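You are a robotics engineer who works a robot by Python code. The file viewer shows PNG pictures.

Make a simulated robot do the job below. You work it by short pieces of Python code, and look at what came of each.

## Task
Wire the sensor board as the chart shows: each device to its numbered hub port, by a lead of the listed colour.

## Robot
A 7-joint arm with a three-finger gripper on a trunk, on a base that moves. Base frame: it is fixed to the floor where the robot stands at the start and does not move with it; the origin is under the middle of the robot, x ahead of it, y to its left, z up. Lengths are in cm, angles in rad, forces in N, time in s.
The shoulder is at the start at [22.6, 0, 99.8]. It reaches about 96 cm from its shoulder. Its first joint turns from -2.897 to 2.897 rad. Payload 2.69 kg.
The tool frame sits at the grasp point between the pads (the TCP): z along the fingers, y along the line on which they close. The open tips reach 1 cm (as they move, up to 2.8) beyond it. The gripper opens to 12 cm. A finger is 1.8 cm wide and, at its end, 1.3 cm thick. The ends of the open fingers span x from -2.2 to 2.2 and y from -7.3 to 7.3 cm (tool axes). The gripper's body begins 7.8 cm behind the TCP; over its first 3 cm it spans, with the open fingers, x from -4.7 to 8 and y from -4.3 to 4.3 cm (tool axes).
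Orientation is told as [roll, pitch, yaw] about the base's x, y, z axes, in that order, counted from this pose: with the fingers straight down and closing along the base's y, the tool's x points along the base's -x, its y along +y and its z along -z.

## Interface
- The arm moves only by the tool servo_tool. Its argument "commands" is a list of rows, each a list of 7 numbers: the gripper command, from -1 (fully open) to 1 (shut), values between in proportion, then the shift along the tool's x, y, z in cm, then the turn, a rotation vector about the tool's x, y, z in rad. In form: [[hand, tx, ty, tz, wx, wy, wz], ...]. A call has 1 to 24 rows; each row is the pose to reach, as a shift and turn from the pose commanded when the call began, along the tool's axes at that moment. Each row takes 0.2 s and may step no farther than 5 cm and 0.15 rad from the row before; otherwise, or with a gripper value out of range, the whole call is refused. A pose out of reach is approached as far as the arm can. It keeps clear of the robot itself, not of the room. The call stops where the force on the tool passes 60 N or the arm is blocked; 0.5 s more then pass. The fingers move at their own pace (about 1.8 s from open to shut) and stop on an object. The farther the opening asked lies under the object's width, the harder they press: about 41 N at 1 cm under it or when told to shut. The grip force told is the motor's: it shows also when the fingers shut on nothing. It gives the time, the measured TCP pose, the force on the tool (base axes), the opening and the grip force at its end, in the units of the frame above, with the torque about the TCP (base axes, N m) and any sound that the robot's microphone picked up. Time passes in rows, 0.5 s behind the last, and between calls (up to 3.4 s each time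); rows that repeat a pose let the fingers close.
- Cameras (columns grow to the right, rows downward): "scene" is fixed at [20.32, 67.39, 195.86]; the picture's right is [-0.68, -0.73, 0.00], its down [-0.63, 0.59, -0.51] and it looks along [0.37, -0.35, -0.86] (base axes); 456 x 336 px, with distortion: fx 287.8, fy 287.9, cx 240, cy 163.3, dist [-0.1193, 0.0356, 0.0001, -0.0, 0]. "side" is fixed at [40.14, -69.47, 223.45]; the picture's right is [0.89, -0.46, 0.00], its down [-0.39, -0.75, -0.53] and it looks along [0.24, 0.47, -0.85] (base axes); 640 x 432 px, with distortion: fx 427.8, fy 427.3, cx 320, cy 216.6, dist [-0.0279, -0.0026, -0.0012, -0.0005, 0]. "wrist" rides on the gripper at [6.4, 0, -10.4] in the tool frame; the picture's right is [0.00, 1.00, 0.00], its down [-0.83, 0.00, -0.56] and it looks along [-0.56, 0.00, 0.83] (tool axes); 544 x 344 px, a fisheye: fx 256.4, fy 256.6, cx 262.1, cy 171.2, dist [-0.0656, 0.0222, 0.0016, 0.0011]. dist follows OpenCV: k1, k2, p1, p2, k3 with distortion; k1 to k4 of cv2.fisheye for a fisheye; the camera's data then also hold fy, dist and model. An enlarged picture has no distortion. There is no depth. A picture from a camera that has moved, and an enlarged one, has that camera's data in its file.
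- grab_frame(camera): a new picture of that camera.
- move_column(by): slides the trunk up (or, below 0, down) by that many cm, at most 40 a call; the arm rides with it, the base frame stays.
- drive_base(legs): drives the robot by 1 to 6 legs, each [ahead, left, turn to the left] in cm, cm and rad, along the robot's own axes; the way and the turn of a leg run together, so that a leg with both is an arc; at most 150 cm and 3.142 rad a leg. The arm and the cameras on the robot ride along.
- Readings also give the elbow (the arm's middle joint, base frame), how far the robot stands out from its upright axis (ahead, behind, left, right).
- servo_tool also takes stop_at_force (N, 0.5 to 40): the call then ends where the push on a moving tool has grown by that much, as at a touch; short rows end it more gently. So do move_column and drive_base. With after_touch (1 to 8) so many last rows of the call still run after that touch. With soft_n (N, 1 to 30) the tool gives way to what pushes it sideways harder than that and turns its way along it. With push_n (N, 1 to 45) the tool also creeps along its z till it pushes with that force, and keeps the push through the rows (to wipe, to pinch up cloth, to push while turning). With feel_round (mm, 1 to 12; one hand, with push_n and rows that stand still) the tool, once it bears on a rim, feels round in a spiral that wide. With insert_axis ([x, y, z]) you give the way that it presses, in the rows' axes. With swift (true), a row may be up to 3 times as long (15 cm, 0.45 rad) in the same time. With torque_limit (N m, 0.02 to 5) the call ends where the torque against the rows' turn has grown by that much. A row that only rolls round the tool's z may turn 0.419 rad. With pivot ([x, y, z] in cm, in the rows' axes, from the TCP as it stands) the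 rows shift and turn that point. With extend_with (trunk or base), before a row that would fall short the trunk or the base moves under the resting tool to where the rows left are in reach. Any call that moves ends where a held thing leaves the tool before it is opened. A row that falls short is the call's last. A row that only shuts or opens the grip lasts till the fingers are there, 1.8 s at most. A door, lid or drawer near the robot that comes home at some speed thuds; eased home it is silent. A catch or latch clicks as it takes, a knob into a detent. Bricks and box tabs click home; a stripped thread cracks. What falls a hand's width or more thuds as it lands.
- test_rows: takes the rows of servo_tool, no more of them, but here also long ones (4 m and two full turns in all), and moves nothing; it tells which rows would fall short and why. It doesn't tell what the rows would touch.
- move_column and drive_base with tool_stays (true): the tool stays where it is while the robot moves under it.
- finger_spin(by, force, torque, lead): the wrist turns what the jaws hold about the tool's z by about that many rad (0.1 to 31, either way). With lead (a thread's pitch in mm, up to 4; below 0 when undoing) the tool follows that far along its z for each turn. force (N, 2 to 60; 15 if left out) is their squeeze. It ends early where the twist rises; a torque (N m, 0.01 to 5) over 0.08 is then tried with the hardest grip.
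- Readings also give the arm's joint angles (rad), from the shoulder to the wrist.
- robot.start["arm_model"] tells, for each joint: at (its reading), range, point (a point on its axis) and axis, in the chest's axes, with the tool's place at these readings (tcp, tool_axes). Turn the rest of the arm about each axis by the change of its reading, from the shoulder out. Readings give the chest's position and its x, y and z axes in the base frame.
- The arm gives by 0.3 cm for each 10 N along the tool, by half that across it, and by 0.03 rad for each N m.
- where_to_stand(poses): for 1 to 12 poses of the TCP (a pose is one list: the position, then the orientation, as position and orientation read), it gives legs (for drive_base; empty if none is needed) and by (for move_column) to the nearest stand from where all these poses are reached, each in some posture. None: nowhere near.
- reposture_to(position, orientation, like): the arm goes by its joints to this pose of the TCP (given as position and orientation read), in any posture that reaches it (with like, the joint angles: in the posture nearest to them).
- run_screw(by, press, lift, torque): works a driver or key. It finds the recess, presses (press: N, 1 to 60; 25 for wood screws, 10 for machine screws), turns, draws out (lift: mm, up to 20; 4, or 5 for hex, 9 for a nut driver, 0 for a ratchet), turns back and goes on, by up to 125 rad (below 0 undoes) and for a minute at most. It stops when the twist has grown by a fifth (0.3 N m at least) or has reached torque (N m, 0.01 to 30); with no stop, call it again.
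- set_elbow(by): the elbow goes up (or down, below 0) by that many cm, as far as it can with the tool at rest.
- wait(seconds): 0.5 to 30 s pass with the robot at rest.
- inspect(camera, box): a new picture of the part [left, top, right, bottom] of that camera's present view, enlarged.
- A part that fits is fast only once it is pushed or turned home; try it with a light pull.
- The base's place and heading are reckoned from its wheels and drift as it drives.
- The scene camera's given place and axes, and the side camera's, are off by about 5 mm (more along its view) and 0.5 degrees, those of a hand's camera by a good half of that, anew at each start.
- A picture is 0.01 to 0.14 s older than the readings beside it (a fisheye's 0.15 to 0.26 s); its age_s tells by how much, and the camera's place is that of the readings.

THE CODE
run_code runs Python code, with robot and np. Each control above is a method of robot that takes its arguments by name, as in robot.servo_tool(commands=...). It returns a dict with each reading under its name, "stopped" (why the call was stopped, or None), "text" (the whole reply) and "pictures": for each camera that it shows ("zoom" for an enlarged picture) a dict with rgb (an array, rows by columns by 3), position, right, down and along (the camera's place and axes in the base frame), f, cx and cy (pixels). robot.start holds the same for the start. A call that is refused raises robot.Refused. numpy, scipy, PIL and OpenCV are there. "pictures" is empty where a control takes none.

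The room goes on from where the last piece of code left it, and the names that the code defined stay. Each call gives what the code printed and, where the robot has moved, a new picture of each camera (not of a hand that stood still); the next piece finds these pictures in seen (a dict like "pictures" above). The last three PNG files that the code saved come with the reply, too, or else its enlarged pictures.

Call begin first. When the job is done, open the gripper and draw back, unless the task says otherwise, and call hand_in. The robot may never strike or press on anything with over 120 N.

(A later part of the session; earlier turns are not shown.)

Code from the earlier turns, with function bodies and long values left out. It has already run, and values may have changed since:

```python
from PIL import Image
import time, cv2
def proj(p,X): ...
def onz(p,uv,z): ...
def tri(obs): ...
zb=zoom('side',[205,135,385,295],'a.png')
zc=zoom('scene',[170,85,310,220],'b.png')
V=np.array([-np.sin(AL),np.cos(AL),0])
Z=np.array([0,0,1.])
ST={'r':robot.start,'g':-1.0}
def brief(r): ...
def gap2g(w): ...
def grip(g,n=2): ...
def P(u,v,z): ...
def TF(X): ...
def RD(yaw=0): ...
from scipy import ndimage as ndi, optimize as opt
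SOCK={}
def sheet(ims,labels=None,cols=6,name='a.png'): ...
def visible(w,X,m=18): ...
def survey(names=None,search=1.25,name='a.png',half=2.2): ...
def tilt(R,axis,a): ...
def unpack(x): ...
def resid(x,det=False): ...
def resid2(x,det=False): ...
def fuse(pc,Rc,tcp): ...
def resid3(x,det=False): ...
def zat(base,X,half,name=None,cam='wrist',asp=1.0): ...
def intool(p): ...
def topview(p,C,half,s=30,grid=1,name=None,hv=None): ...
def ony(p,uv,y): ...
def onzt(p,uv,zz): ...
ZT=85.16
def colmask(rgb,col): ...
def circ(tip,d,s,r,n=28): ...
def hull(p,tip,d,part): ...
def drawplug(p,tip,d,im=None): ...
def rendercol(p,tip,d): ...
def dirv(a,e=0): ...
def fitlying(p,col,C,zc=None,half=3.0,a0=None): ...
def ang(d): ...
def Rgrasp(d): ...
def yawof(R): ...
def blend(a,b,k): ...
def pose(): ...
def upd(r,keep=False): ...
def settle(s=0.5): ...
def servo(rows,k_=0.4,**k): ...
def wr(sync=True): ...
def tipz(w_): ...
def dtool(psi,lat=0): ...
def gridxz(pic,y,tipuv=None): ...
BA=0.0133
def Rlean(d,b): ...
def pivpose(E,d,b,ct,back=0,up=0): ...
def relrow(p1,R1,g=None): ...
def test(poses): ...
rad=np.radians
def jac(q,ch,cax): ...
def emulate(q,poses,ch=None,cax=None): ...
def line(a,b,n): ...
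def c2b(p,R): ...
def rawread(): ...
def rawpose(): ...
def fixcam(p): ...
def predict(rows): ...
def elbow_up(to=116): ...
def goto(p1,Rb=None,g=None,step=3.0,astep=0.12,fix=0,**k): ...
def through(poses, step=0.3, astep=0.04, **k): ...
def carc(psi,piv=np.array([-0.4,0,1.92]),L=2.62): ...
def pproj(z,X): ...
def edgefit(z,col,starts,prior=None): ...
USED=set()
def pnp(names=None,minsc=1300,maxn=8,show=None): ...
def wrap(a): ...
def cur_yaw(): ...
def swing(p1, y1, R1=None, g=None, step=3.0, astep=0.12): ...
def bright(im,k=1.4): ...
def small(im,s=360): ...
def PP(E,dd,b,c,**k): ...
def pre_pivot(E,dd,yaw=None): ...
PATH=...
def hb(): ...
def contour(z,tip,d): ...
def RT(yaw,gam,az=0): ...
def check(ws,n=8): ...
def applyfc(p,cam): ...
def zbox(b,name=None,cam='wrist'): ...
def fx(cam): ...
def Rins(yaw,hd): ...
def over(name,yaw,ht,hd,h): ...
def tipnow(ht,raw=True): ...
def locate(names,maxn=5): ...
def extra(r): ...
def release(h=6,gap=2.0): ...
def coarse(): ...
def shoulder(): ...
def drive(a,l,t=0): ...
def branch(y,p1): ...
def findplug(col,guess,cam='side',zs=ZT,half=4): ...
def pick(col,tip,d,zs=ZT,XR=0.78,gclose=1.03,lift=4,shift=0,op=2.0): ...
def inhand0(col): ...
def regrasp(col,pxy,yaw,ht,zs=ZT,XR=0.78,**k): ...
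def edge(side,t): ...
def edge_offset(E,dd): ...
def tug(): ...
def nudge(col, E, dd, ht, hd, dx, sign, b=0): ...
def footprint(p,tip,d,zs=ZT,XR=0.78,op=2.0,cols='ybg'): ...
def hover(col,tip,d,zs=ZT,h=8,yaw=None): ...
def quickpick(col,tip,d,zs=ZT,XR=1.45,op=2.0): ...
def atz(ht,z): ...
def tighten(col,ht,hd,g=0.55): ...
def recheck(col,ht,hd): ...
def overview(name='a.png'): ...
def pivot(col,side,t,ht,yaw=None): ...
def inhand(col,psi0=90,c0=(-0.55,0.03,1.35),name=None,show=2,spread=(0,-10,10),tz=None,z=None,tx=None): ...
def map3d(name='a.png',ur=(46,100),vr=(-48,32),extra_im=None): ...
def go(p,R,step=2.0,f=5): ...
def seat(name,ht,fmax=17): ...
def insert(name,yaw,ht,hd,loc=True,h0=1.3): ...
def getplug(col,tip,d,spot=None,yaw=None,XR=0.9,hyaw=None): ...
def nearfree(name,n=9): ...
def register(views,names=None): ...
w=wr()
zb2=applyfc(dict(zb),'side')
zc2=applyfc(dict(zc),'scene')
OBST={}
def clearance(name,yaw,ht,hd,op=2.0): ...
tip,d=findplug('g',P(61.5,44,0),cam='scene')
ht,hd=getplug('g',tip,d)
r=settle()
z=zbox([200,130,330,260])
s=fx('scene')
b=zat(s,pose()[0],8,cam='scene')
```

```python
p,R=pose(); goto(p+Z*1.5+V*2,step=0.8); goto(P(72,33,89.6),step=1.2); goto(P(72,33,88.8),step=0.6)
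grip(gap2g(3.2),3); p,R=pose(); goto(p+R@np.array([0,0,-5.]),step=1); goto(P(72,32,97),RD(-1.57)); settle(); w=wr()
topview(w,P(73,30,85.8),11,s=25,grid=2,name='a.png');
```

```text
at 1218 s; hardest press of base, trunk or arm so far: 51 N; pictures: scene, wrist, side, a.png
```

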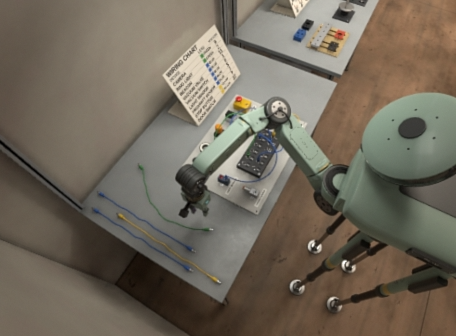

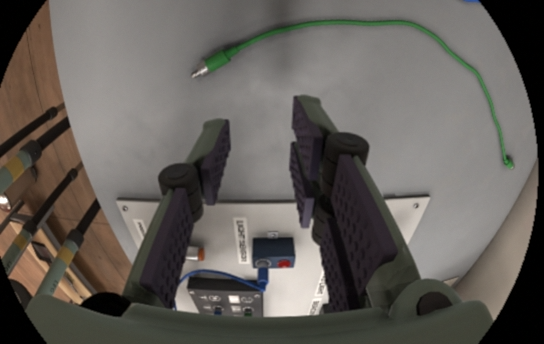

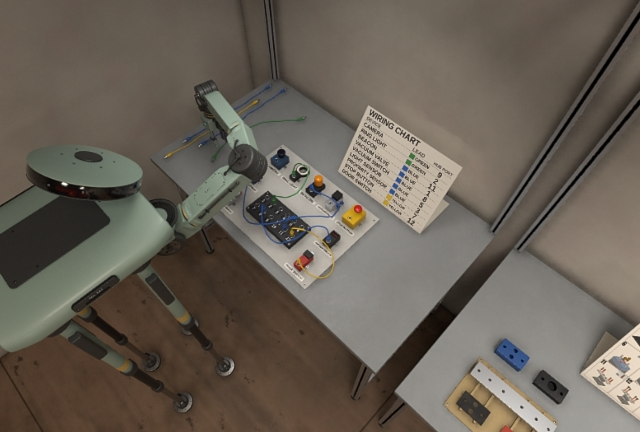

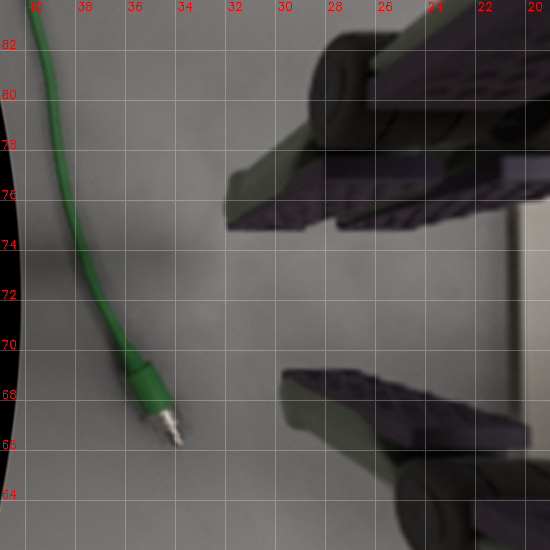

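```python
def pivot(col,side,t,ht,yaw=None):
    E,dd=edge(side,t); sh=float(np.clip(ht[0]+2.75,-0.35,0.25)); sz=float(np.clip(ht[2]-2.02,-0.1,0.25))
    path=[(b,(c[0]+sh*w_,c[1]-sh*(1-w_)*0.6+sz*w2)) for (b,c),w_,w2 in zip(PATH[:6]+[(12,(-1.58,3.55))],(1,1,1,0.9,0.8,0.6,0.4),(1,0.7,0.4,0.2,0,0,0))]
    p1,R1=PP(E,dd,*path[0],back=1.0,up=2.5); pv=p1.copy(); pv[2]=max(pose()[0][2],ZT+6.5)
    y=branch(yawof(Rlean(dd,0)),pv) if yaw is None else yaw
    swing(pv,y,step=2.2); elbow_up(118); r=goto(p1,R1,astep=0.09,stop_at_force=8)
    if r['stopped']: raise RuntimeError('touched while leaning %s'%r['force'])
    elbow_up(114); settle(); wr()
    r=goto(*PP(E,dd,*path[0],back=0.7,up=0.4),step=0.7,stop_at_force=4)
    if r['stopped']: raise RuntimeError('touched on the way down %s'%r['force'])
    settle(); wr(); off,gs,im0=edge_offset(E,dd); print('edge off %.2f strength %.2f'%(off,gs),'elbow',ST['r']['elbow'][2])
    if abs(off)>0.35 or gs<0.03: Image.fromarray(im0).save('a.png'); raise RuntimeError('edge?')
    E=E+dd*off; ST['piv']=(E,dd,path)
    r=through([PP(E,dd,*path[0],back=0.2,up=0.12),PP(E,dd,*path[0],back=-0.05,up=0.1),PP(E,dd,*path[1],back=-0.1,up=0.0),PP(E,dd,*path[2],back=-0.1,up=-0.05)],step=0.1); F=[r['force']]
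    f=-np.array(r['force'])@dd
    if f<1.2 or f>16: print(F); zbox([212,110,312,210],'a.png'); raise RuntimeError('corner force %.1f'%f)
    r=through([PP(E,dd,*path[k],back=-0.1,up=-0.05) for k in (3,4)],step=0.2); F.append(r['force']); im1=hb()
    r=through([PP(E,dd,*path[k],back=-0.05,up=-0.05) for k in (5,6)],step=0.2); F.append(r['force']); settle()
    ht,hd,im2=inhand(col,60,(-0.45,0,1.6),tz=path[6][1][1]+0.3,show=1,spread=(0,-10,10))
    xe=ht[0]-hd[0]/hd[2]*(ht[2]-2.4); tg=float(np.interp(xe,[-0.85,-0.55],[79,87])); c=ht-0.3*hd; cz=3.8
    dx=float(np.clip(xe-(cz-2.4)/np.tan(rad(tg))-c[0],-0.1,1.1)); fin=(path[6][1][0]+dx,cz); print('xe %.2f target %.0f dx %.2f'%(xe,tg,dx))
    r=through([PP(E,dd,0,fin,back=-0.05,up=-0.05)],step=0.15); F.append(r['force']); print('forces',F,r['finger_gap'],r['gripper_force'])
    r=through([PP(E,dd,0,fin,back=0.4,up=0.2),PP(E,dd,0,fin,back=0.6,up=3.5)],step=0.5); settle()
    ht,hd,im3=inhand(col,tg,(xe+0.9/np.tan(rad(tg)),0,1.45),tz=cz+0.25,show=1)
    sheet([small(im0,240),small(im1,240),small(im2,240),small(im3,240)]); return ht,hd
ht,hd=getplug('g',P(66.3,33.8,ZT+.65),dirv(-2.62),XR=0.87)
goto(P(73,27,94),RD(-2.0),step=2)
ht,hd=pivot('g','L',78.3,ht,yaw=-1.57+BA)
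ht,hd,im=tighten('g',ht,hd)
print([(y,clearance('camera',y,ht,hd)) for y in (0.3,0,-0.4,-0.8,-1.2,-1.57)])
```

```text
hover [66.172 33.617 85.81 ] -2.631 0.9 {'rear': 0.0, 'front': 0.0, 'thumb': 0.0} q7 1.026
touch at 2.54 [0.2, -0.1, 0.3] True
 at table: ex 0.19 ey -0.13 dang 0.00 q 0.79
 at table: ex -0.07 ey -0.04 dang 0.01 q 0.76
closed 1.25 9.0 [0.2, -0.3, 3.9]
lifted 1.25 9.0 [-0.1, -0.1, -0.2]
  flat fit 34.8 c [-0.08   0.001  2.007] psi 2.9 tip [-2.776  0.024  2.142]
edge off 0.11 strength 0.17 elbow 112.15
  fit 30.4 c [-0.519 -0.006  1.442] psi 65.9 lat -0.1 tip [-1.62  -0.012  3.907]
xe -0.95 target 79 dx 0.28
forces [[-2.0, 6.7, 1.4], [-0.4, 2.5, 0.1], [-0.7, 2.4, -1.2], [-0.2, 0.9, 0.3]] 1.29 10.1
  fit 35.0 c [-0.849  0.011  1.454] psi 74.3 lat 0.1 tip [-1.578  0.015  4.054]
  fit 35.3 c [-0.826  0.009  1.418] psi 74.0 lat -0.1 tip [-1.57   0.006  4.014]
gap 1.29 22.4
[(0.3, (0.34, 'lens')), (0, (-0.06, 'lens')), (-0.4, (-0.4, 'lens')), (-0.8, (-1.05, 'lens')), (-1.2, (-1.09, 'lens')), (-1.57, (-0.92, 'lens'))]
at 1259 s; hardest press of base, trunk or arm so far: 51 N; pictures: scene, wrist, side, a.png
```

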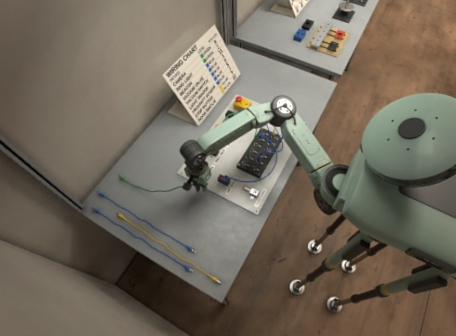

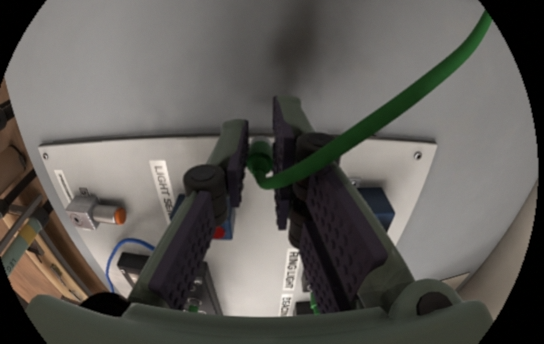

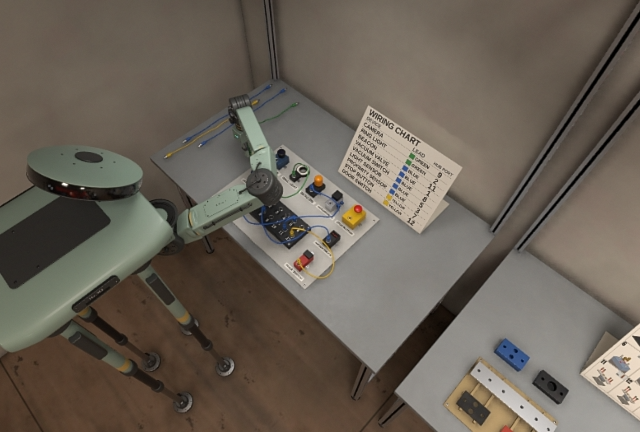

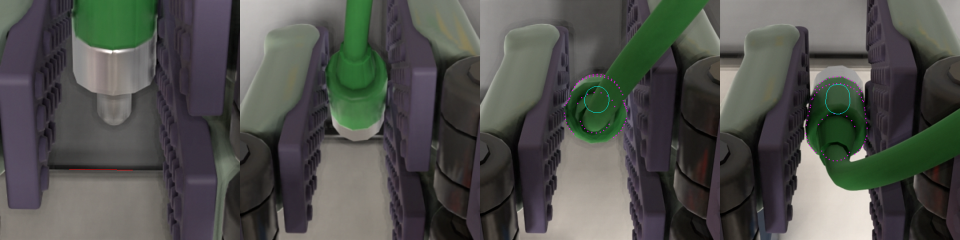

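```python
goto(P(72,26,98),RD(-1.9),step=2); settle()
ht,hd,im=inhand('g',84,(-0.85,0,1.4),tz=4.05,show=5,spread=(0,-6,6))
OBST['lens']=(OBST['lens'][0],1.35)
print([(y,clearance('camera',y,ht,hd)) for y in (0.2,0.4,0.6,0.8,1.0)])
w=wr(); Image.fromarray(im).save('a.png')
```

```text
fit 34.5 c [-0.839  0.009  1.434] psi 74.3 lat 0.2 tip [-1.568  0.019  4.034]
  fit 34.5 c [-0.84   0.009  1.435] psi 74.3 lat 0.2 tip [-1.568  0.019  4.035]
  fit 34.4 c [-0.847  0.009  1.447] psi 74.4 lat 0.2 tip [-1.572  0.017  4.048]
  fit 32.5 c [-0.833  0.02   1.431] psi 74.2 lat 0.9 tip [-1.569  0.063  4.029]
  fit 31.7 c [-0.87   0.02   1.467] psi 74.0 lat 1.7 tip [-1.614  0.101  4.061]
[(0.2, (0.36, 'lens')), (0.4, (0.66, 'lens')), (0.6, (0.89, 'lens')), (0.8, (0.55, 'lens')), (1.0, (0.13, 'lens'))]
at 1261 s; hardest press of base, trunk or arm so far: 51 N; pictures: scene, wrist, side, a.png
```

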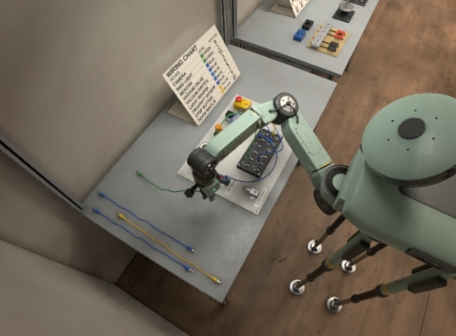

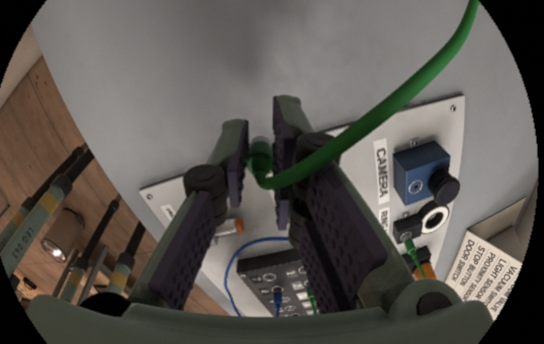

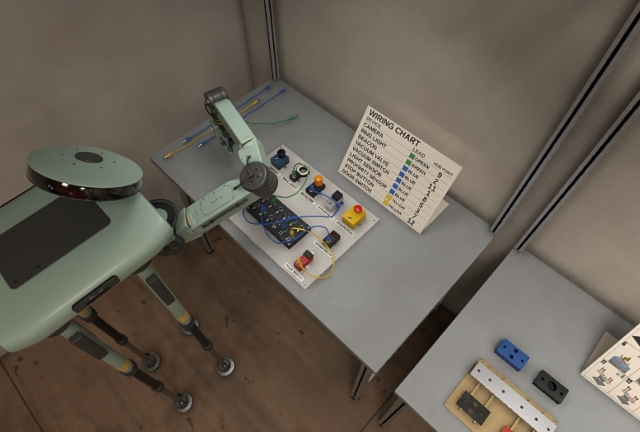

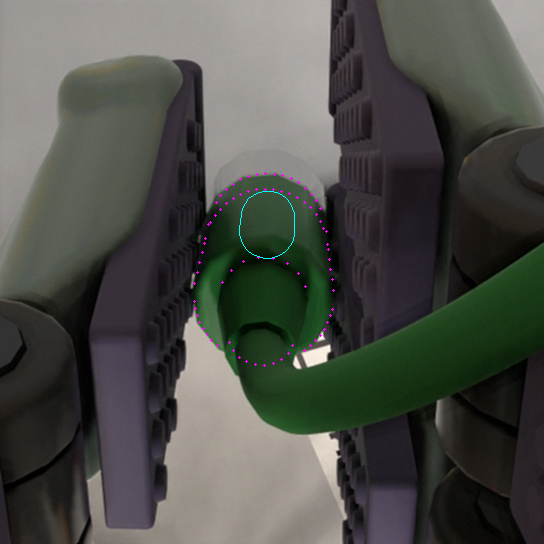

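```python
def chroma(rgb,col):
    f=rgb.astype(np.float32)+4; s=f.sum(2); r,g,b=[f[...,i]/s for i in range(3)]
    return {'y':(np.minimum(r,g*1.25)-b)/2.5,'b':(b-r)/1.5,'g':g-(r+b)/2}[col]
def edgefit(z,col,starts,prior=None):
    M=colmask(z['rgb'],col); G=np.log(z['rgb'].astype(np.float32).mean(2)+10); C=chroma(z['rgb'],col)
    def un(x): d=dtool(x[3],x[4]); return x[:3]+2.7*d,d
    def mk(sig):
        Ms,Gs,Cs=[cv2.GaussianBlur(I,(0,0),sig) for I in (M,G,C)]; h=1.3*sig
        def S(I,uv): return ndi.map_coordinates(I,[uv[:,1],uv[:,0]],order=1,mode='nearest')
        def cost(x):
            tip,d=un(x); uv,n,k=contour(z,tip,d); k=k.copy(); k[16:34]=4
            dm=S(Ms,uv-h*n)-S(Ms,uv+h*n); gi,go,g0=S(Gs,uv-h*n),S(Gs,uv+h*n),S(Gs,uv); ci,co=S(Cs,uv-h*n),S(Cs,uv+h*n)
            unc=1-np.clip((ci-0.03)/0.04,0,1); unco=1-np.clip((co-0.04)/0.06,0,1)
            sc=np.where(k==1,dm,0)+np.where(k==4,1.2*np.tanh((ci-co)/0.05)*(0.3+0.7*unco),0)+np.where(k==0,0.7*np.tanh(np.abs(gi-go)/0.12)*unc,0)+np.where(k==2,0.7*np.tanh(np.maximum(np.abs(gi-go),1.5*((gi+go)/2-g0))/0.2),0)
            return -sc.sum()+(prior(x) if prior else 0)
        return cost
    res=[]; cs=[mk(6),mk(3),mk(1.5)]
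    for x in starts:
        x=np.array(x,float)
        for c,f in zip(cs,(1,0.5,0.25)):
            o=opt.minimize(c,x,method='Nelder-Mead',options=dict(xatol=0.003,fatol=0.01,maxfev=400,initial_simplex=np.vstack([x,x+f*np.diag([0.2,0.08,0.3,0.12,0.04])]))); x=o.x
        res.append((o.fun,x))
    res.sort(key=lambda t:t[0]); x=res[0][1]; tip,d=un(x)
    im=np.clip(z['rgb']*1.4,0,255).astype(np.uint8)
    for u in contour(z,tip,d)[0]: cv2.circle(im,(int(round(u[0])),int(round(u[1]))),1,(255,0,255),-1)
    cv2.polylines(im,[np.round(hull(z,tip,d,'pin')).astype(np.int32)],True,(0,255,255),1)
    return tip,d,res,im
ht,hd,im=inhand('g',84,(-0.85,0,1.4),tz=4.05,show=3,spread=(0,-8,6),z=ST['z'])
Image.fromarray(small(im,400)).save('a.png')
print([(y,clearance('camera',y,ht,hd)) for y in (0.2,0.4,0.6,0.8,1.0)])
```

```text
fit 42.0 c [-0.762  0.003  1.424] psi 81.5 lat 0.2 tip [-1.163  0.011  4.094]
  fit 42.0 c [-0.762  0.003  1.425] psi 81.5 lat 0.1 tip [-1.162  0.01   4.095]
  fit 42.0 c [-0.761  0.003  1.424] psi 81.5 lat 0.2 tip [-1.161  0.011  4.094]
[(0.2, (0.37, 'lens')), (0.4, (0.67, 'lens')), (0.6, (0.89, 'lens')), (0.8, (0.54, 'lens')), (1.0, (0.11, 'lens'))]
at 1261 s; hardest press of base, trunk or arm so far: 51 N; pictures: a.png
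```

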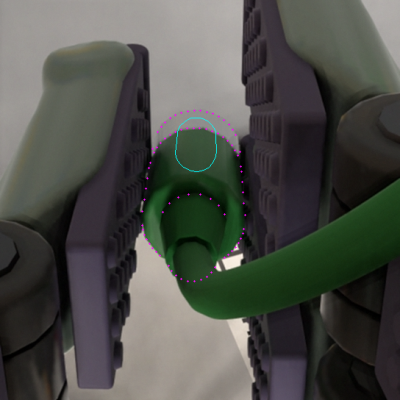

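```python
goto(P(56,28,102),RD(-2.3),step=2); goto(P(47,28,108),RD(-2.5),step=2)
goto(P(58,24,106),RD(-1.2),step=2); go(P(74,18,103),RD(0),f=3); go(*over('camera',0.55,ht,hd,7),f=3); go(*over('camera',0.55,ht,hd,3),step=1.2,f=3); settle()
t2,d2,im=recheck('g',ht,hd)
b=zbox([115,125,265,285],cam='scene'); s=fx('scene'); c=zat(s,SOCK['camera']+Z*3,7,cam='scene'); sheet([small(im,334),b['rgb'],c['rgb']])
```

```text
fit 49.9 c [-0.772  0.011  1.45 ] psi 81.7 lat 0.1 tip [-1.163  0.015  4.121]
gap 1.29 22.8
at 1283 s; hardest press of base, trunk or arm so far: 51 N; pictures: scene, wrist, side, a.png
```

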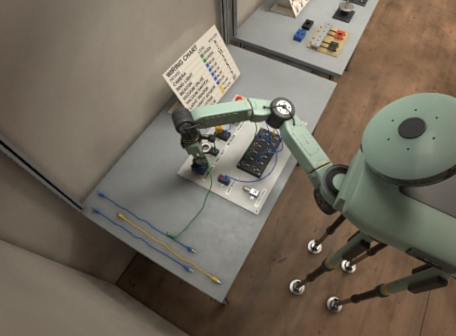

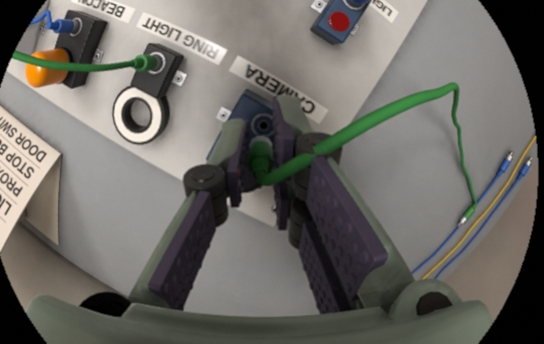

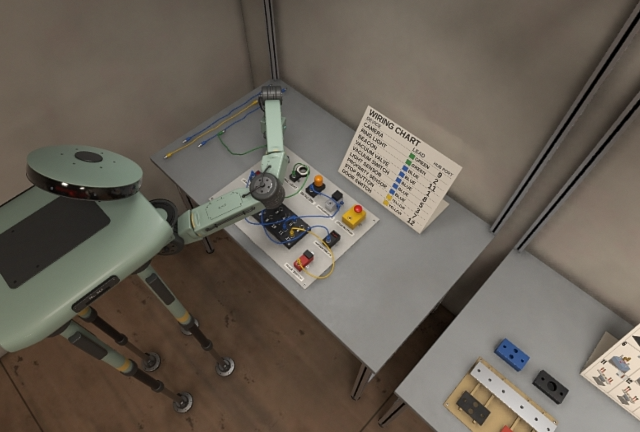

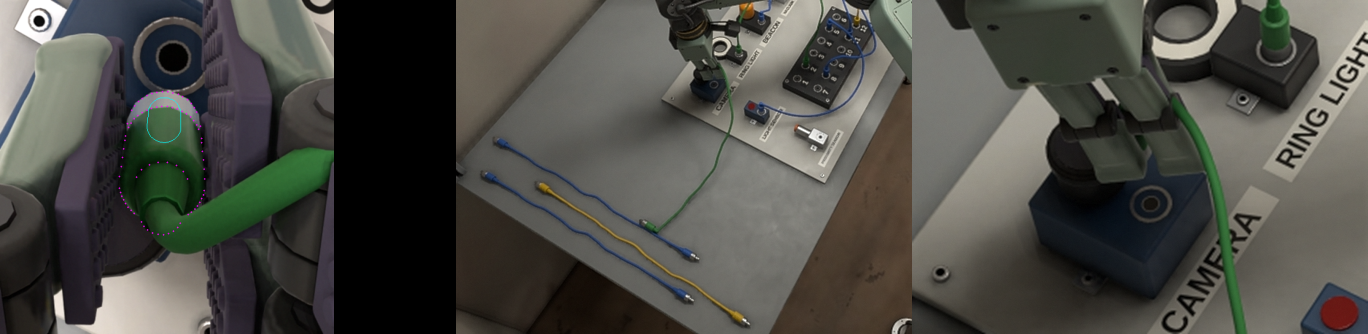

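```python
ht,hd=atz(t2,4.1),d2
insert('camera',0.55,ht,hd); release(10,gap=1.9)
go(P(80,28,104),RD(0.2)); goto(P(74,39,97),RD(0.0),g=gap2g(6)); settle(); w=wr()
z=zat(w,P(76,40,85.8),10); topview(z,P(76,39,85.6),10,s=28,grid=2,name='a.png');
```

```text
too few
first stop [0.2, -0.4, -0.3] [-0.055 -0.02  -0.425] []
  >> heard: snap
pushed [0.89, -0.41, 14.41] [-0.109 -0.094 -0.9  ] snap True
tug [0.64, 0.41, -0.12] []
released [-0.4, 0.3, -0.1] stopped in row 3: the force on the tool changed by as much as was asked; the commanded pose now lies on the row's line, as far along as the tool got
Traceback (most recent call last):
  File "code104", line 3, in <module>
    go(P(80,28,104),RD(0.2)); goto(P(74,39,97),RD(0.0),g=gap2g(6)); settle(); w=wr()
    ~~^^^^^^^^^^^^^^^^^^^^^^
  File "code72", line 12, in go
    if r['stopped']: raise RuntimeError('felt %s at %s'%(r['force'],TF(pose()[0])))
                     ^^^^^^^^^^^^^^^^^^^^^^^^^^^^^^^^^^^^^^^^^^^^^^^^^^^^^^^^^^^^^^
RuntimeError: felt [2.7, -1.5, 2.1] at [83.409 14.292 95.804]
at 1298 s; hardest press of base, trunk or arm so far: 51 N; pictures: scene, wrist, side
```

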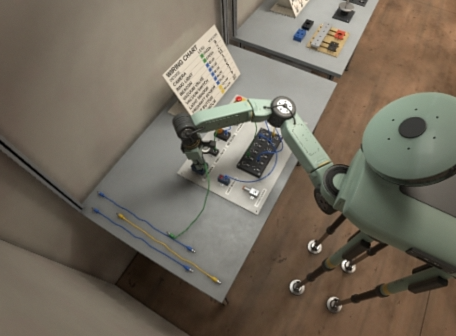

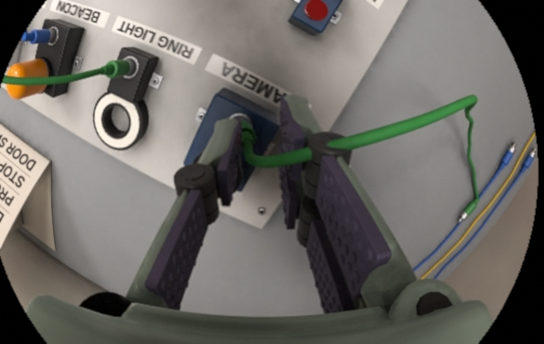

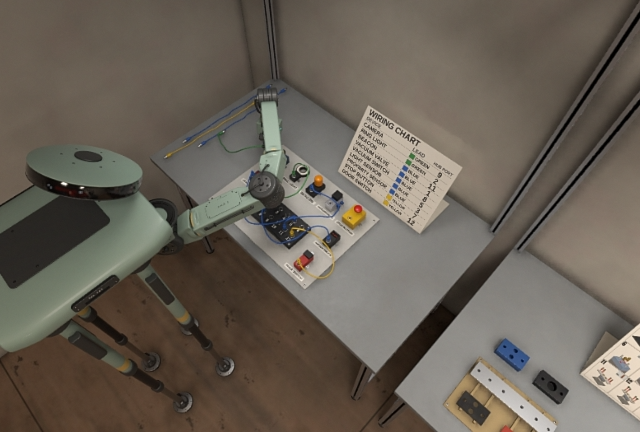

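```python
p,R=over('camera',0.55,ht,hd,2.2); print(TF(p),TF(pose()[0])); r=goto(p,R,step=0.5); r=settle(); print(r['mean force'])
z=zbox([190,100,370,230]); s=fx('scene'); c=zat(s,SOCK['camera']+Z*5,7,cam='scene'); sheet([bright(small(z['rgb'],380)),bright(small(c['rgb'],380))])
```

```text
[83.907 12.893 95.999] [83.409 14.292 95.804]
[-0.03, 0.4, 0.01]
at 1300 s; hardest press of base, trunk or arm so far: 51 N; pictures: scene, wrist, side, a.png
```

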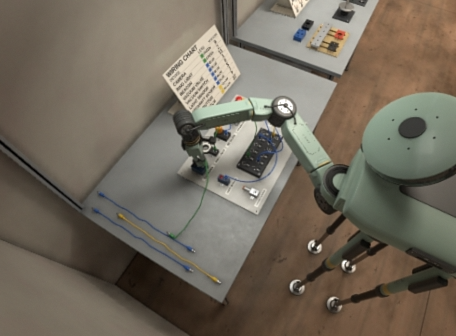

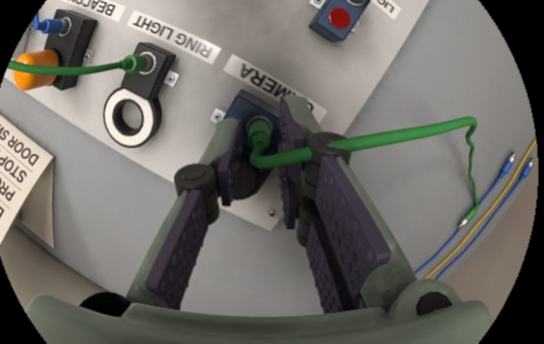

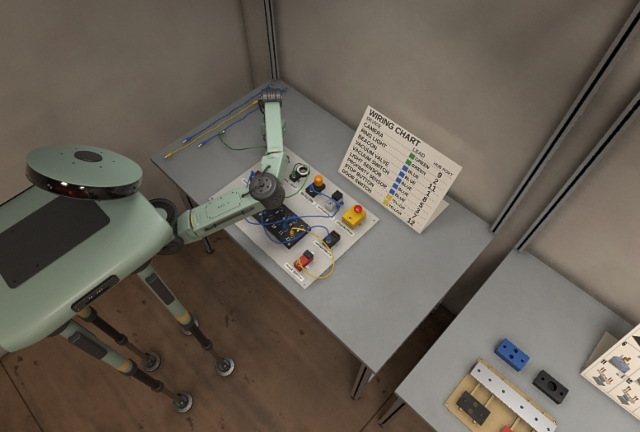

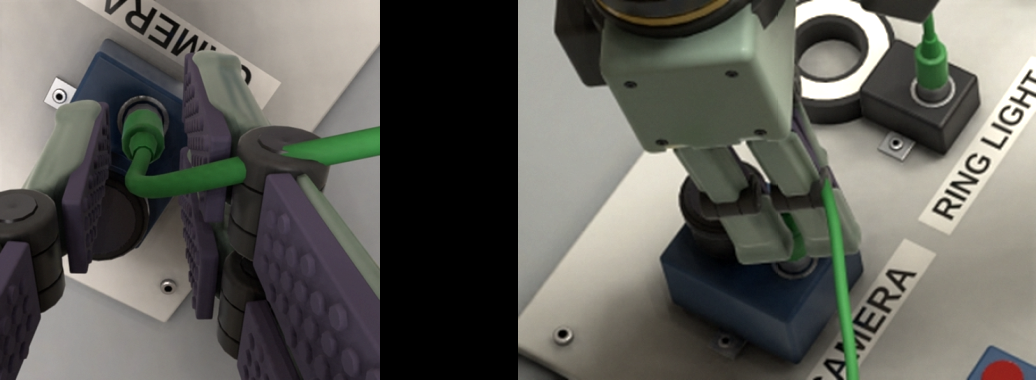

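```python
for y in (0.0,-0.6,-1.1):
    p,R=over('camera',y,ht,hd,2.4); go(p,R,step=0.6,f=3)
p,R=pose(); go(p-R[:,0]*1.0,R,step=0.5,f=3); settle(); z=zbox([170,60,370,230])
p,R=pose(); r=goto(p+Z*8,step=0.8,stop_at_force=3); print(r['stopped'],r['force']); settle()
s=fx('scene'); c=zat(s,SOCK['camera']+Z*5,9,cam='scene'); sheet([bright(small(z['rgb'],330)),bright(small(c['rgb'],330))])
```

```text
None [-0.2, 0.5, -0.2]
at 1310 s; hardest press of base, trunk or arm so far: 51 N; pictures: scene, wrist, side, a.png
```

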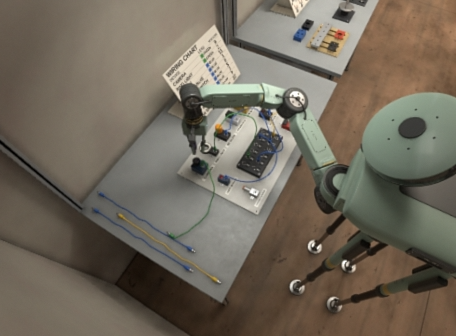

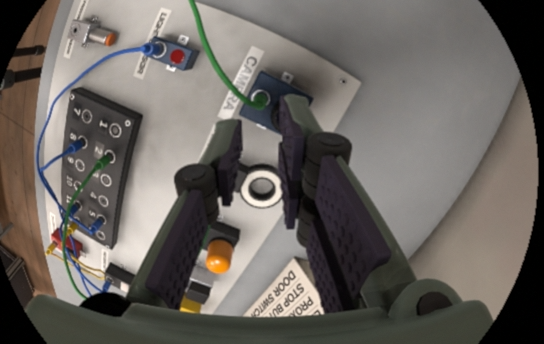

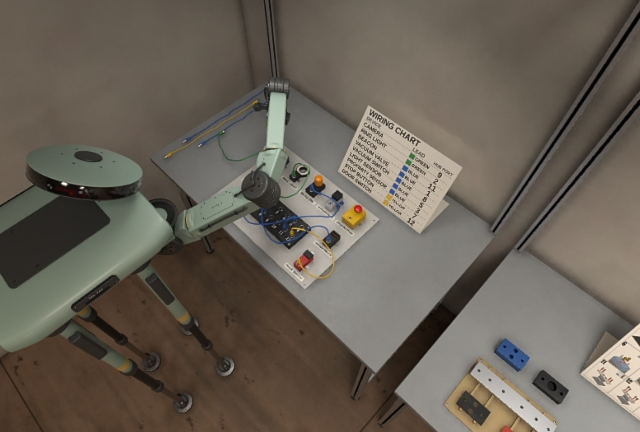

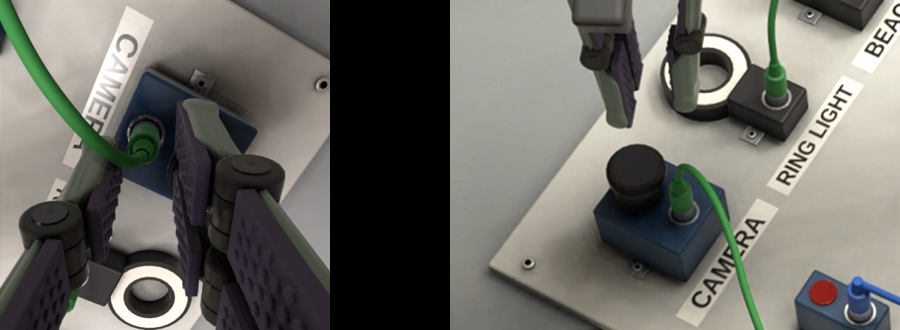

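```python
def release(h=6,gap=2.0):
    r=grip(gap2g(gap),3); upd(r); p,R=pose(); r=goto(p+Z*h,step=1.0,stop_at_force=3.5)
    if r['stopped']: zbox([150,60,390,260],'a.png'); raise RuntimeError('caught on the way up %s'%r['force'])
    print('released',r['force'])
goto(P(80,30,104),RD(-0.4)); goto(P(73,40,98),RD(0.0),g=gap2g(7)); settle(); w=wr()
z=zat(w,P(76,40,85.8),10); topview(z,P(76,40,85.6),9,s=28,grid=2,name='a.png');
```

```text
at 1314 s; hardest press of base, trunk or arm so far: 51 N; pictures: scene, wrist, side, a.png
```

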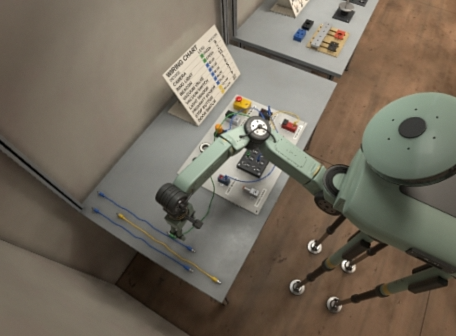

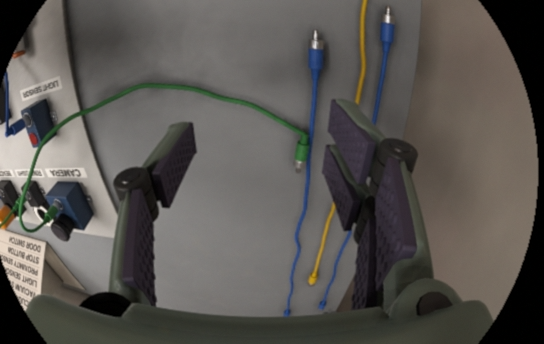

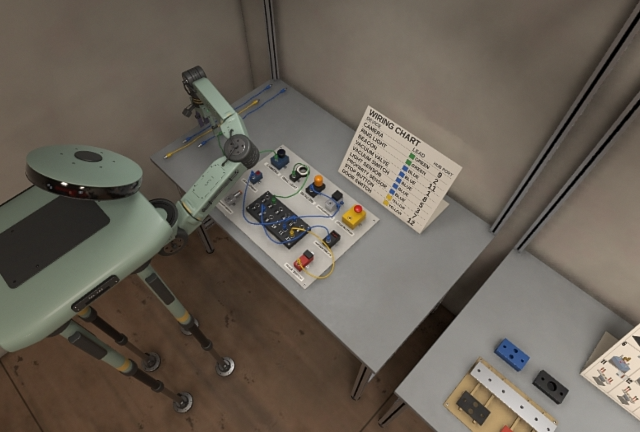

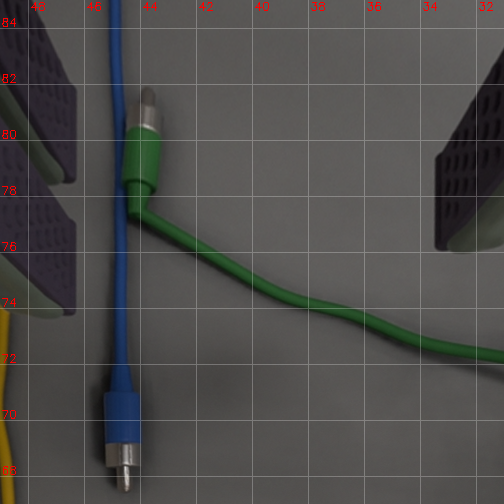

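```python
def cablegrab(pt,a,zs=ZT,op=2.2):
    Rg=Rgrasp(dirv(a)); y=branch(yawof(Rg),pt); swing(np.r_[pt[:2],zs+7],y,g=gap2g(op)); goto(np.r_[pt[:2],zs+3.4],step=1.5)
    r=servo([[ST['g'],0,0,0.1*k,0,0,0] for k in range(1,11)],stop_at_force=2.5); print('touch at %.2f'%(pose()[0][2]-zs))
    r=servo([[gap2g(0.25),0,0,0.04*k,0,0,0] for k in (1,2,3,3,3,3)]); print('closed',r['finger_gap'],r['gripper_force']); return y
y=cablegrab(P(75.3,40.4,0),1.02)
p,R=pose(); goto(p+Z*1.5,step=0.7); goto(P(68,33,89.3),RD(y+0.35),step=1.2); goto(P(62,29,88.6),RD(y+0.7),step=1.2); print(ST['r']['joint angles']); goto(P(62,29,88.0),step=0.5)
grip(gap2g(2.4),3); p,R=pose(); goto(p+Z*9,step=1.5); settle(); w=wr()
b=zbox([135,150,265,285],cam='scene'); sheet([topview(w,P(64,32,85.8),10,s=17,grid=2),b['rgb']])
```

```text
touch at 2.52
closed 0.46 5.7
Traceback (most recent call last):
  File "code108", line 6, in <module>
    p,R=pose(); goto(p+Z*1.5,step=0.7); goto(P(68,33,89.3),RD(y+0.35),step=1.2); goto(P(62,29,88.6),RD(y+0.7),step=1.2); print(ST['r']['joint angles']); goto(P(62,29,88.0),step=0.5)
                                                                                 ~~~~^^^^^^^^^^^^^^^^^^^^^^^^^^^^^^^^^^
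  File "code29", line 30, in goto
    if low[0]==0: raise RuntimeError('elbow too low %s'%pr[0][1])
                  ^^^^^^^^^^^^^^^^^^^^^^^^^^^^^^^^^^^^^^^^^^^^^^^
RuntimeError: elbow too low [ 64.086  16.635 103.562]
at 1329 s; hardest press of base, trunk or arm so far: 51 N; pictures: scene, wrist, side
```

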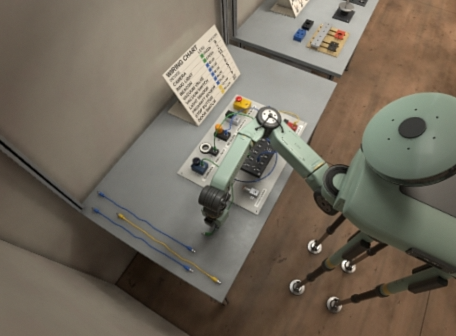

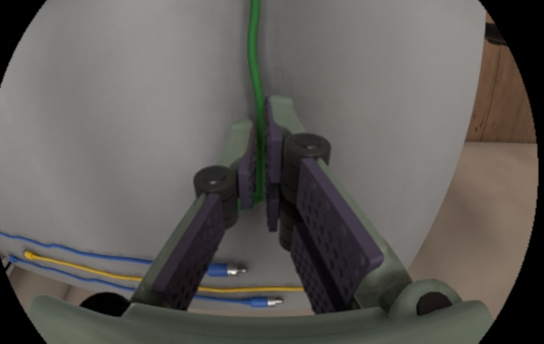

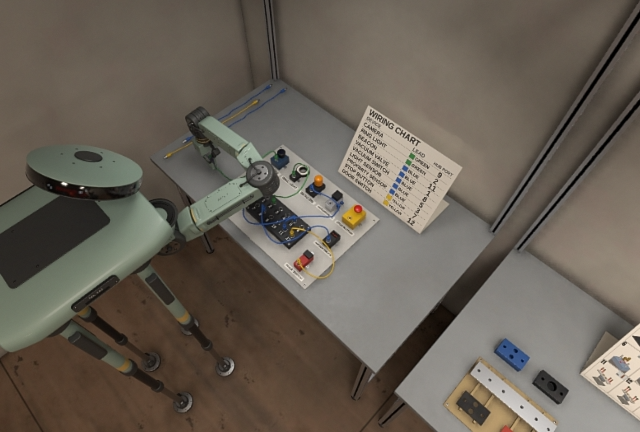

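```python
print(ST['r']['joint angles'],ST['r']['elbow'],TF(pose()[0]),cur_yaw())
p,R=pose(); EMIN=104; goto(P(66,30.5,88.4),RD(0.9),step=1.0); EMIN=108; elbow_up(116); p,R=pose(); goto(np.r_[p[:2],88.0],step=0.5)
grip(gap2g(2.4),3); p,R=pose(); goto(p+Z*9,step=1.5); goto(P(64,33,97),RD(0.2),g=gap2g(6)); settle(); w=wr()
b=zbox([135,150,265,285],cam='scene'); sheet([topview(w,P(68,34,85.8),10,s=17,grid=2),b['rgb']])
```

```text
[0.421, 1.796, -1.45, 2.042, -1.318, 1.571, -3.014] [63.46, 15.86, 111.46] [65.545 31.324 88.914] 1.5222661404394966
at 1341 s; hardest press of base, trunk or arm so far: 51 N; pictures: scene, wrist, side, a.png
```

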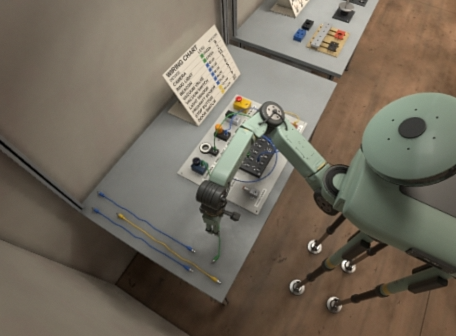

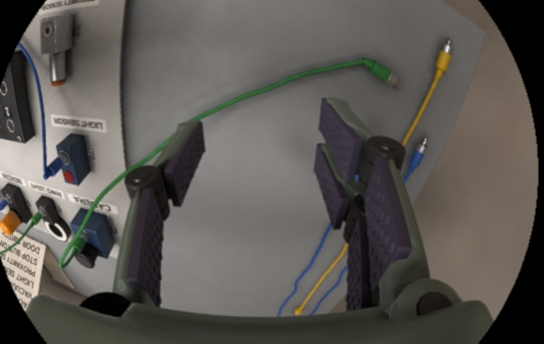

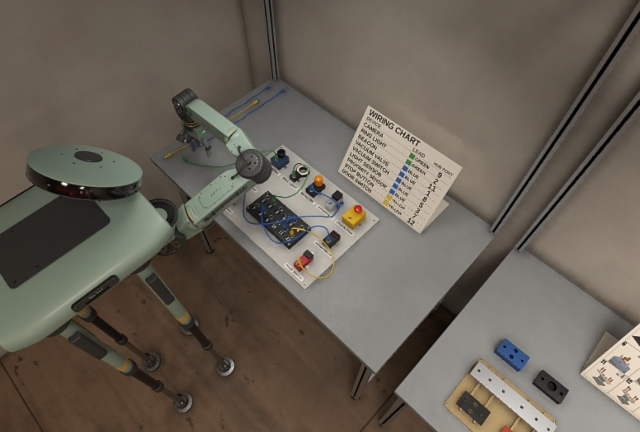

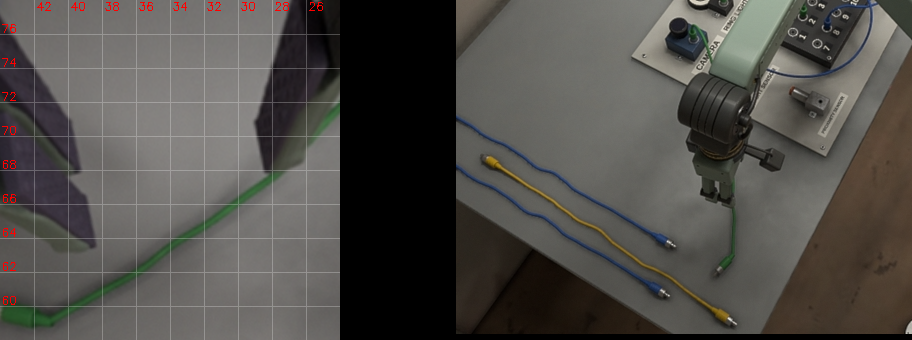

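```python
def flipgrab(col,tip,d,zs=ZT,s=2.1):
    pg=tip-s*d; y=branch(yawof(Rgrasp(-d)),pg); swing(np.r_[pg[:2],zs+8],y,g=gap2g(3.5)); settle(); w=wr(); z=zat(w,tip-2.5*d,4.2)
    tip,d,q=fitlying(z,col,tip-2.7*d,zc=zs+0.65,a0=ang(d),half=2.0); print('flip',TF(tip),round(ang(d),2),round(q,2)); pg=tip-s*d
    goto([pg[0],pg[1],zs+3.4],Rgrasp(-d),g=gap2g(2.1),step=1.2); grip(gap2g(2.1),1)
    r=servo([[ST['g'],0,0,0.1*k,0,0,0] for k in range(1,11)],stop_at_force=2.5); print('touch at %.2f'%(pose()[0][2]-zs))
    r=grip(gap2g(0.9),4); print('closed',r['finger_gap'],r['gripper_force']); p,R=pose(); goto(p+Z*2,step=1); return cur_yaw()
def setdown(pxy,yaw,zs=ZT):
    p=pose()[0]; swing(np.r_[pxy[:2],p[2]],yaw,step=1.5); goto(np.r_[pxy[:2],zs+3.2],step=1.5)
    servo([[ST['g'],0,0,0.1*k_,0,0,0] for k_ in range(1,10)],stop_at_force=2.5); grip(gap2g(2.2),3); p,R=pose(); goto(p+Z*7,step=1.5); return p,R
tip,d=findplug('g',P(59.6,43,0),cam='scene')
y=flipgrab('g',tip,d); print(y)
p,R=setdown(P(58,36,0),-0.35); settle()
tip,d=findplug('g',p,cam='scene',half=5)
```

```text
find [60.035 45.452 85.81 ] 1.36 0.87
flip [60.128 45.45  85.81 ] 1.35 0.88
touch at 2.59
closed 1.26 15.2
-1.7987338595605036
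find [61.359 36.001 85.81 ] 0.18 -0.68
at 1361 s; hardest press of base, trunk or arm so far: 51 N; pictures: scene, wrist, side, 1803_zoom.png, 1808_zoom.png, 1822_zoom.png
```

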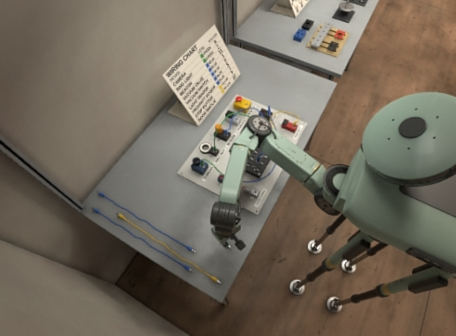

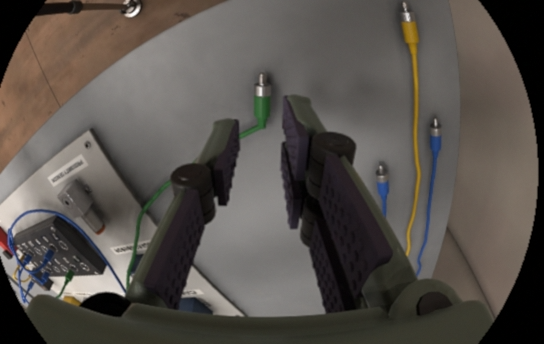

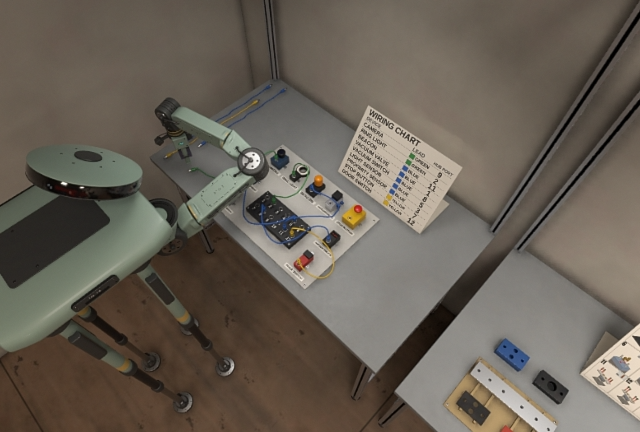

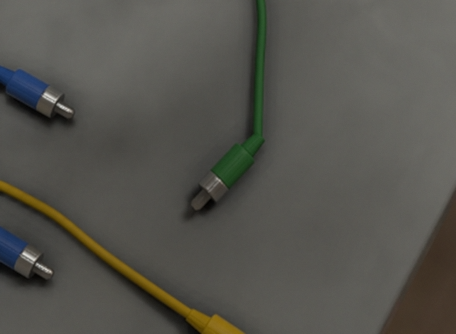

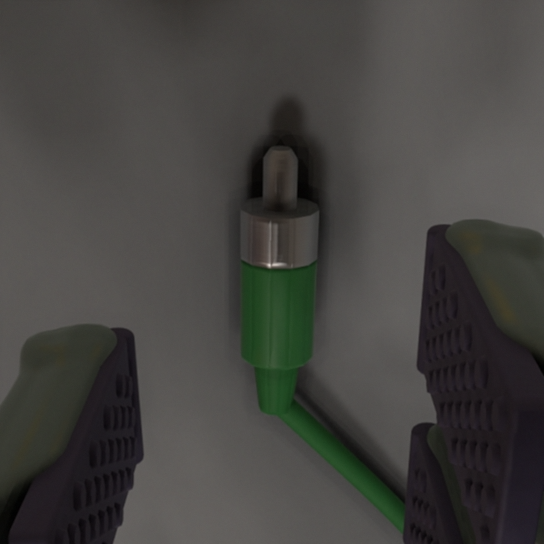

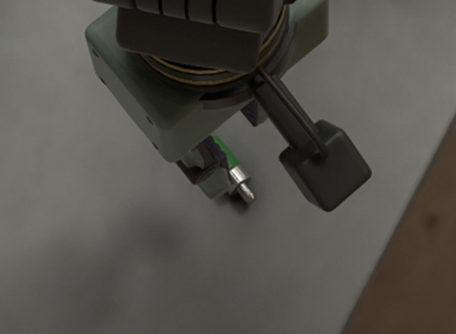

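```python
w=wr(); z=zat(w,p*np.array([1,1,0])+Z*85.8,4.5); tip,d,q=fitlying(z,'g',p,half=3); print(TF(tip),ang(d),q)
ht,hd=getplug('g',tip,d,P(60,33,0),-3.85,XR=0.87)
goto(P(60,30,94),RD(-2.8),step=2); goto(P(64,25,95),RD(-1.9),step=2); settle()
b=zbox([155,135,275,270],cam='scene'); Image.fromarray(b['rgb']).save('a.png')
```

```text
[55.936 36.911 85.81 ] 2.7718623719418165 0.8986792612175143
hover [56.133 36.86  85.81 ] 2.781 0.91 {'rear': 0.09, 'front': 0.0, 'thumb': 0.0} q7 2.204
touch at 2.58
closed 1.34 16.0
relaid [58.116 34.731 85.81 ] 2.45 0.89
touch at 2.57 [-0.8, 0.4, 0.4] True
 at table: ex -0.10 ey -0.36 dang 0.01 q 0.89
 at table: ex -0.08 ey -0.19 dang 0.07 q 0.87
closed 1.29 8.4 [0.5, 0.1, -0.4]
lifted 1.29 8.3 [-0.4, 0.5, 0.5]
  flat fit 47.7 c [-0.221  0.007  2.   ] psi -0.3 tip [-2.92   0.044  1.985]
at 1396 s; hardest press of base, trunk or arm so far: 51 N; pictures: scene, wrist, side, a.png
```

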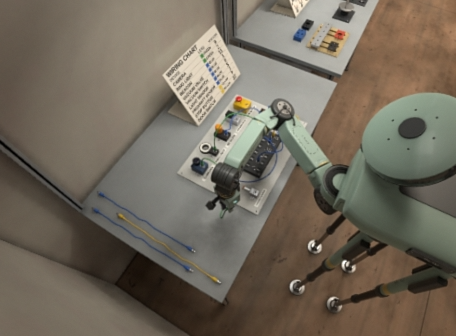

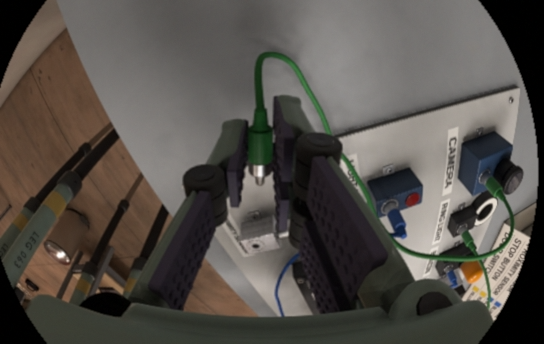

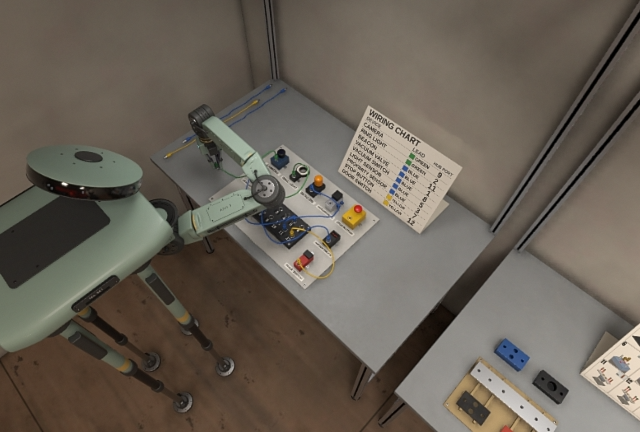

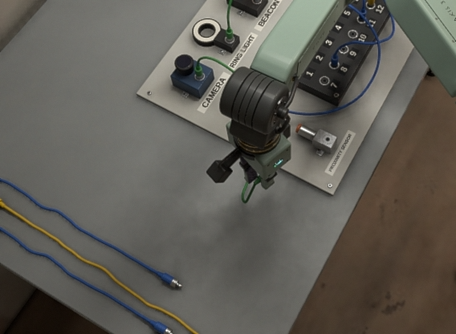

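```python
ht,hd=pivot('g','L',64,ht,yaw=-1.57+BA)
ht,hd,im=tighten('g',ht,hd)
print([(y,clearance('9',y,ht,hd)) for y in (-1.3,-1.57,-1.8,-2.1,-2.4,-2.7,-3.14,-3.5)])
```

```text
edge off 0.01 strength 0.17 elbow 112.63
  fit 34.8 c [-0.583  0.06   1.543] psi 60.2 lat 3.4 tip [-1.922  0.223  3.882]
xe -1.07 target 79 dx 0.43
forces [[-2.9, 5.5, 0.4], [-1.0, 3.5, 1.1], [-0.4, 2.1, 0.8], [-1.9, 2.6, 0.3]] 1.29 9.1
  fit 40.7 c [-0.832 -0.001  1.445] psi 83.1 lat -0.4 tip [-1.155 -0.018  4.125]
  fit 41.5 c [-0.847  0.007  1.465] psi 83.2 lat -0.2 tip [-1.165 -0.001  4.146]
gap 1.29 23.0
[(-1.3, (-0.14, '8')), (-1.57, (0.25, '8')), (-1.8, (0.95, '8')), (-2.1, (0.74, '8')), (-2.4, (0.2, '8')), (-2.7, (0.5, '8')), (-3.14, (0.84, '8')), (-3.5, (1.04, '8'))]
at 1420 s; hardest press of base, trunk or arm so far: 51 N; pictures: scene, wrist, side, a.png
```

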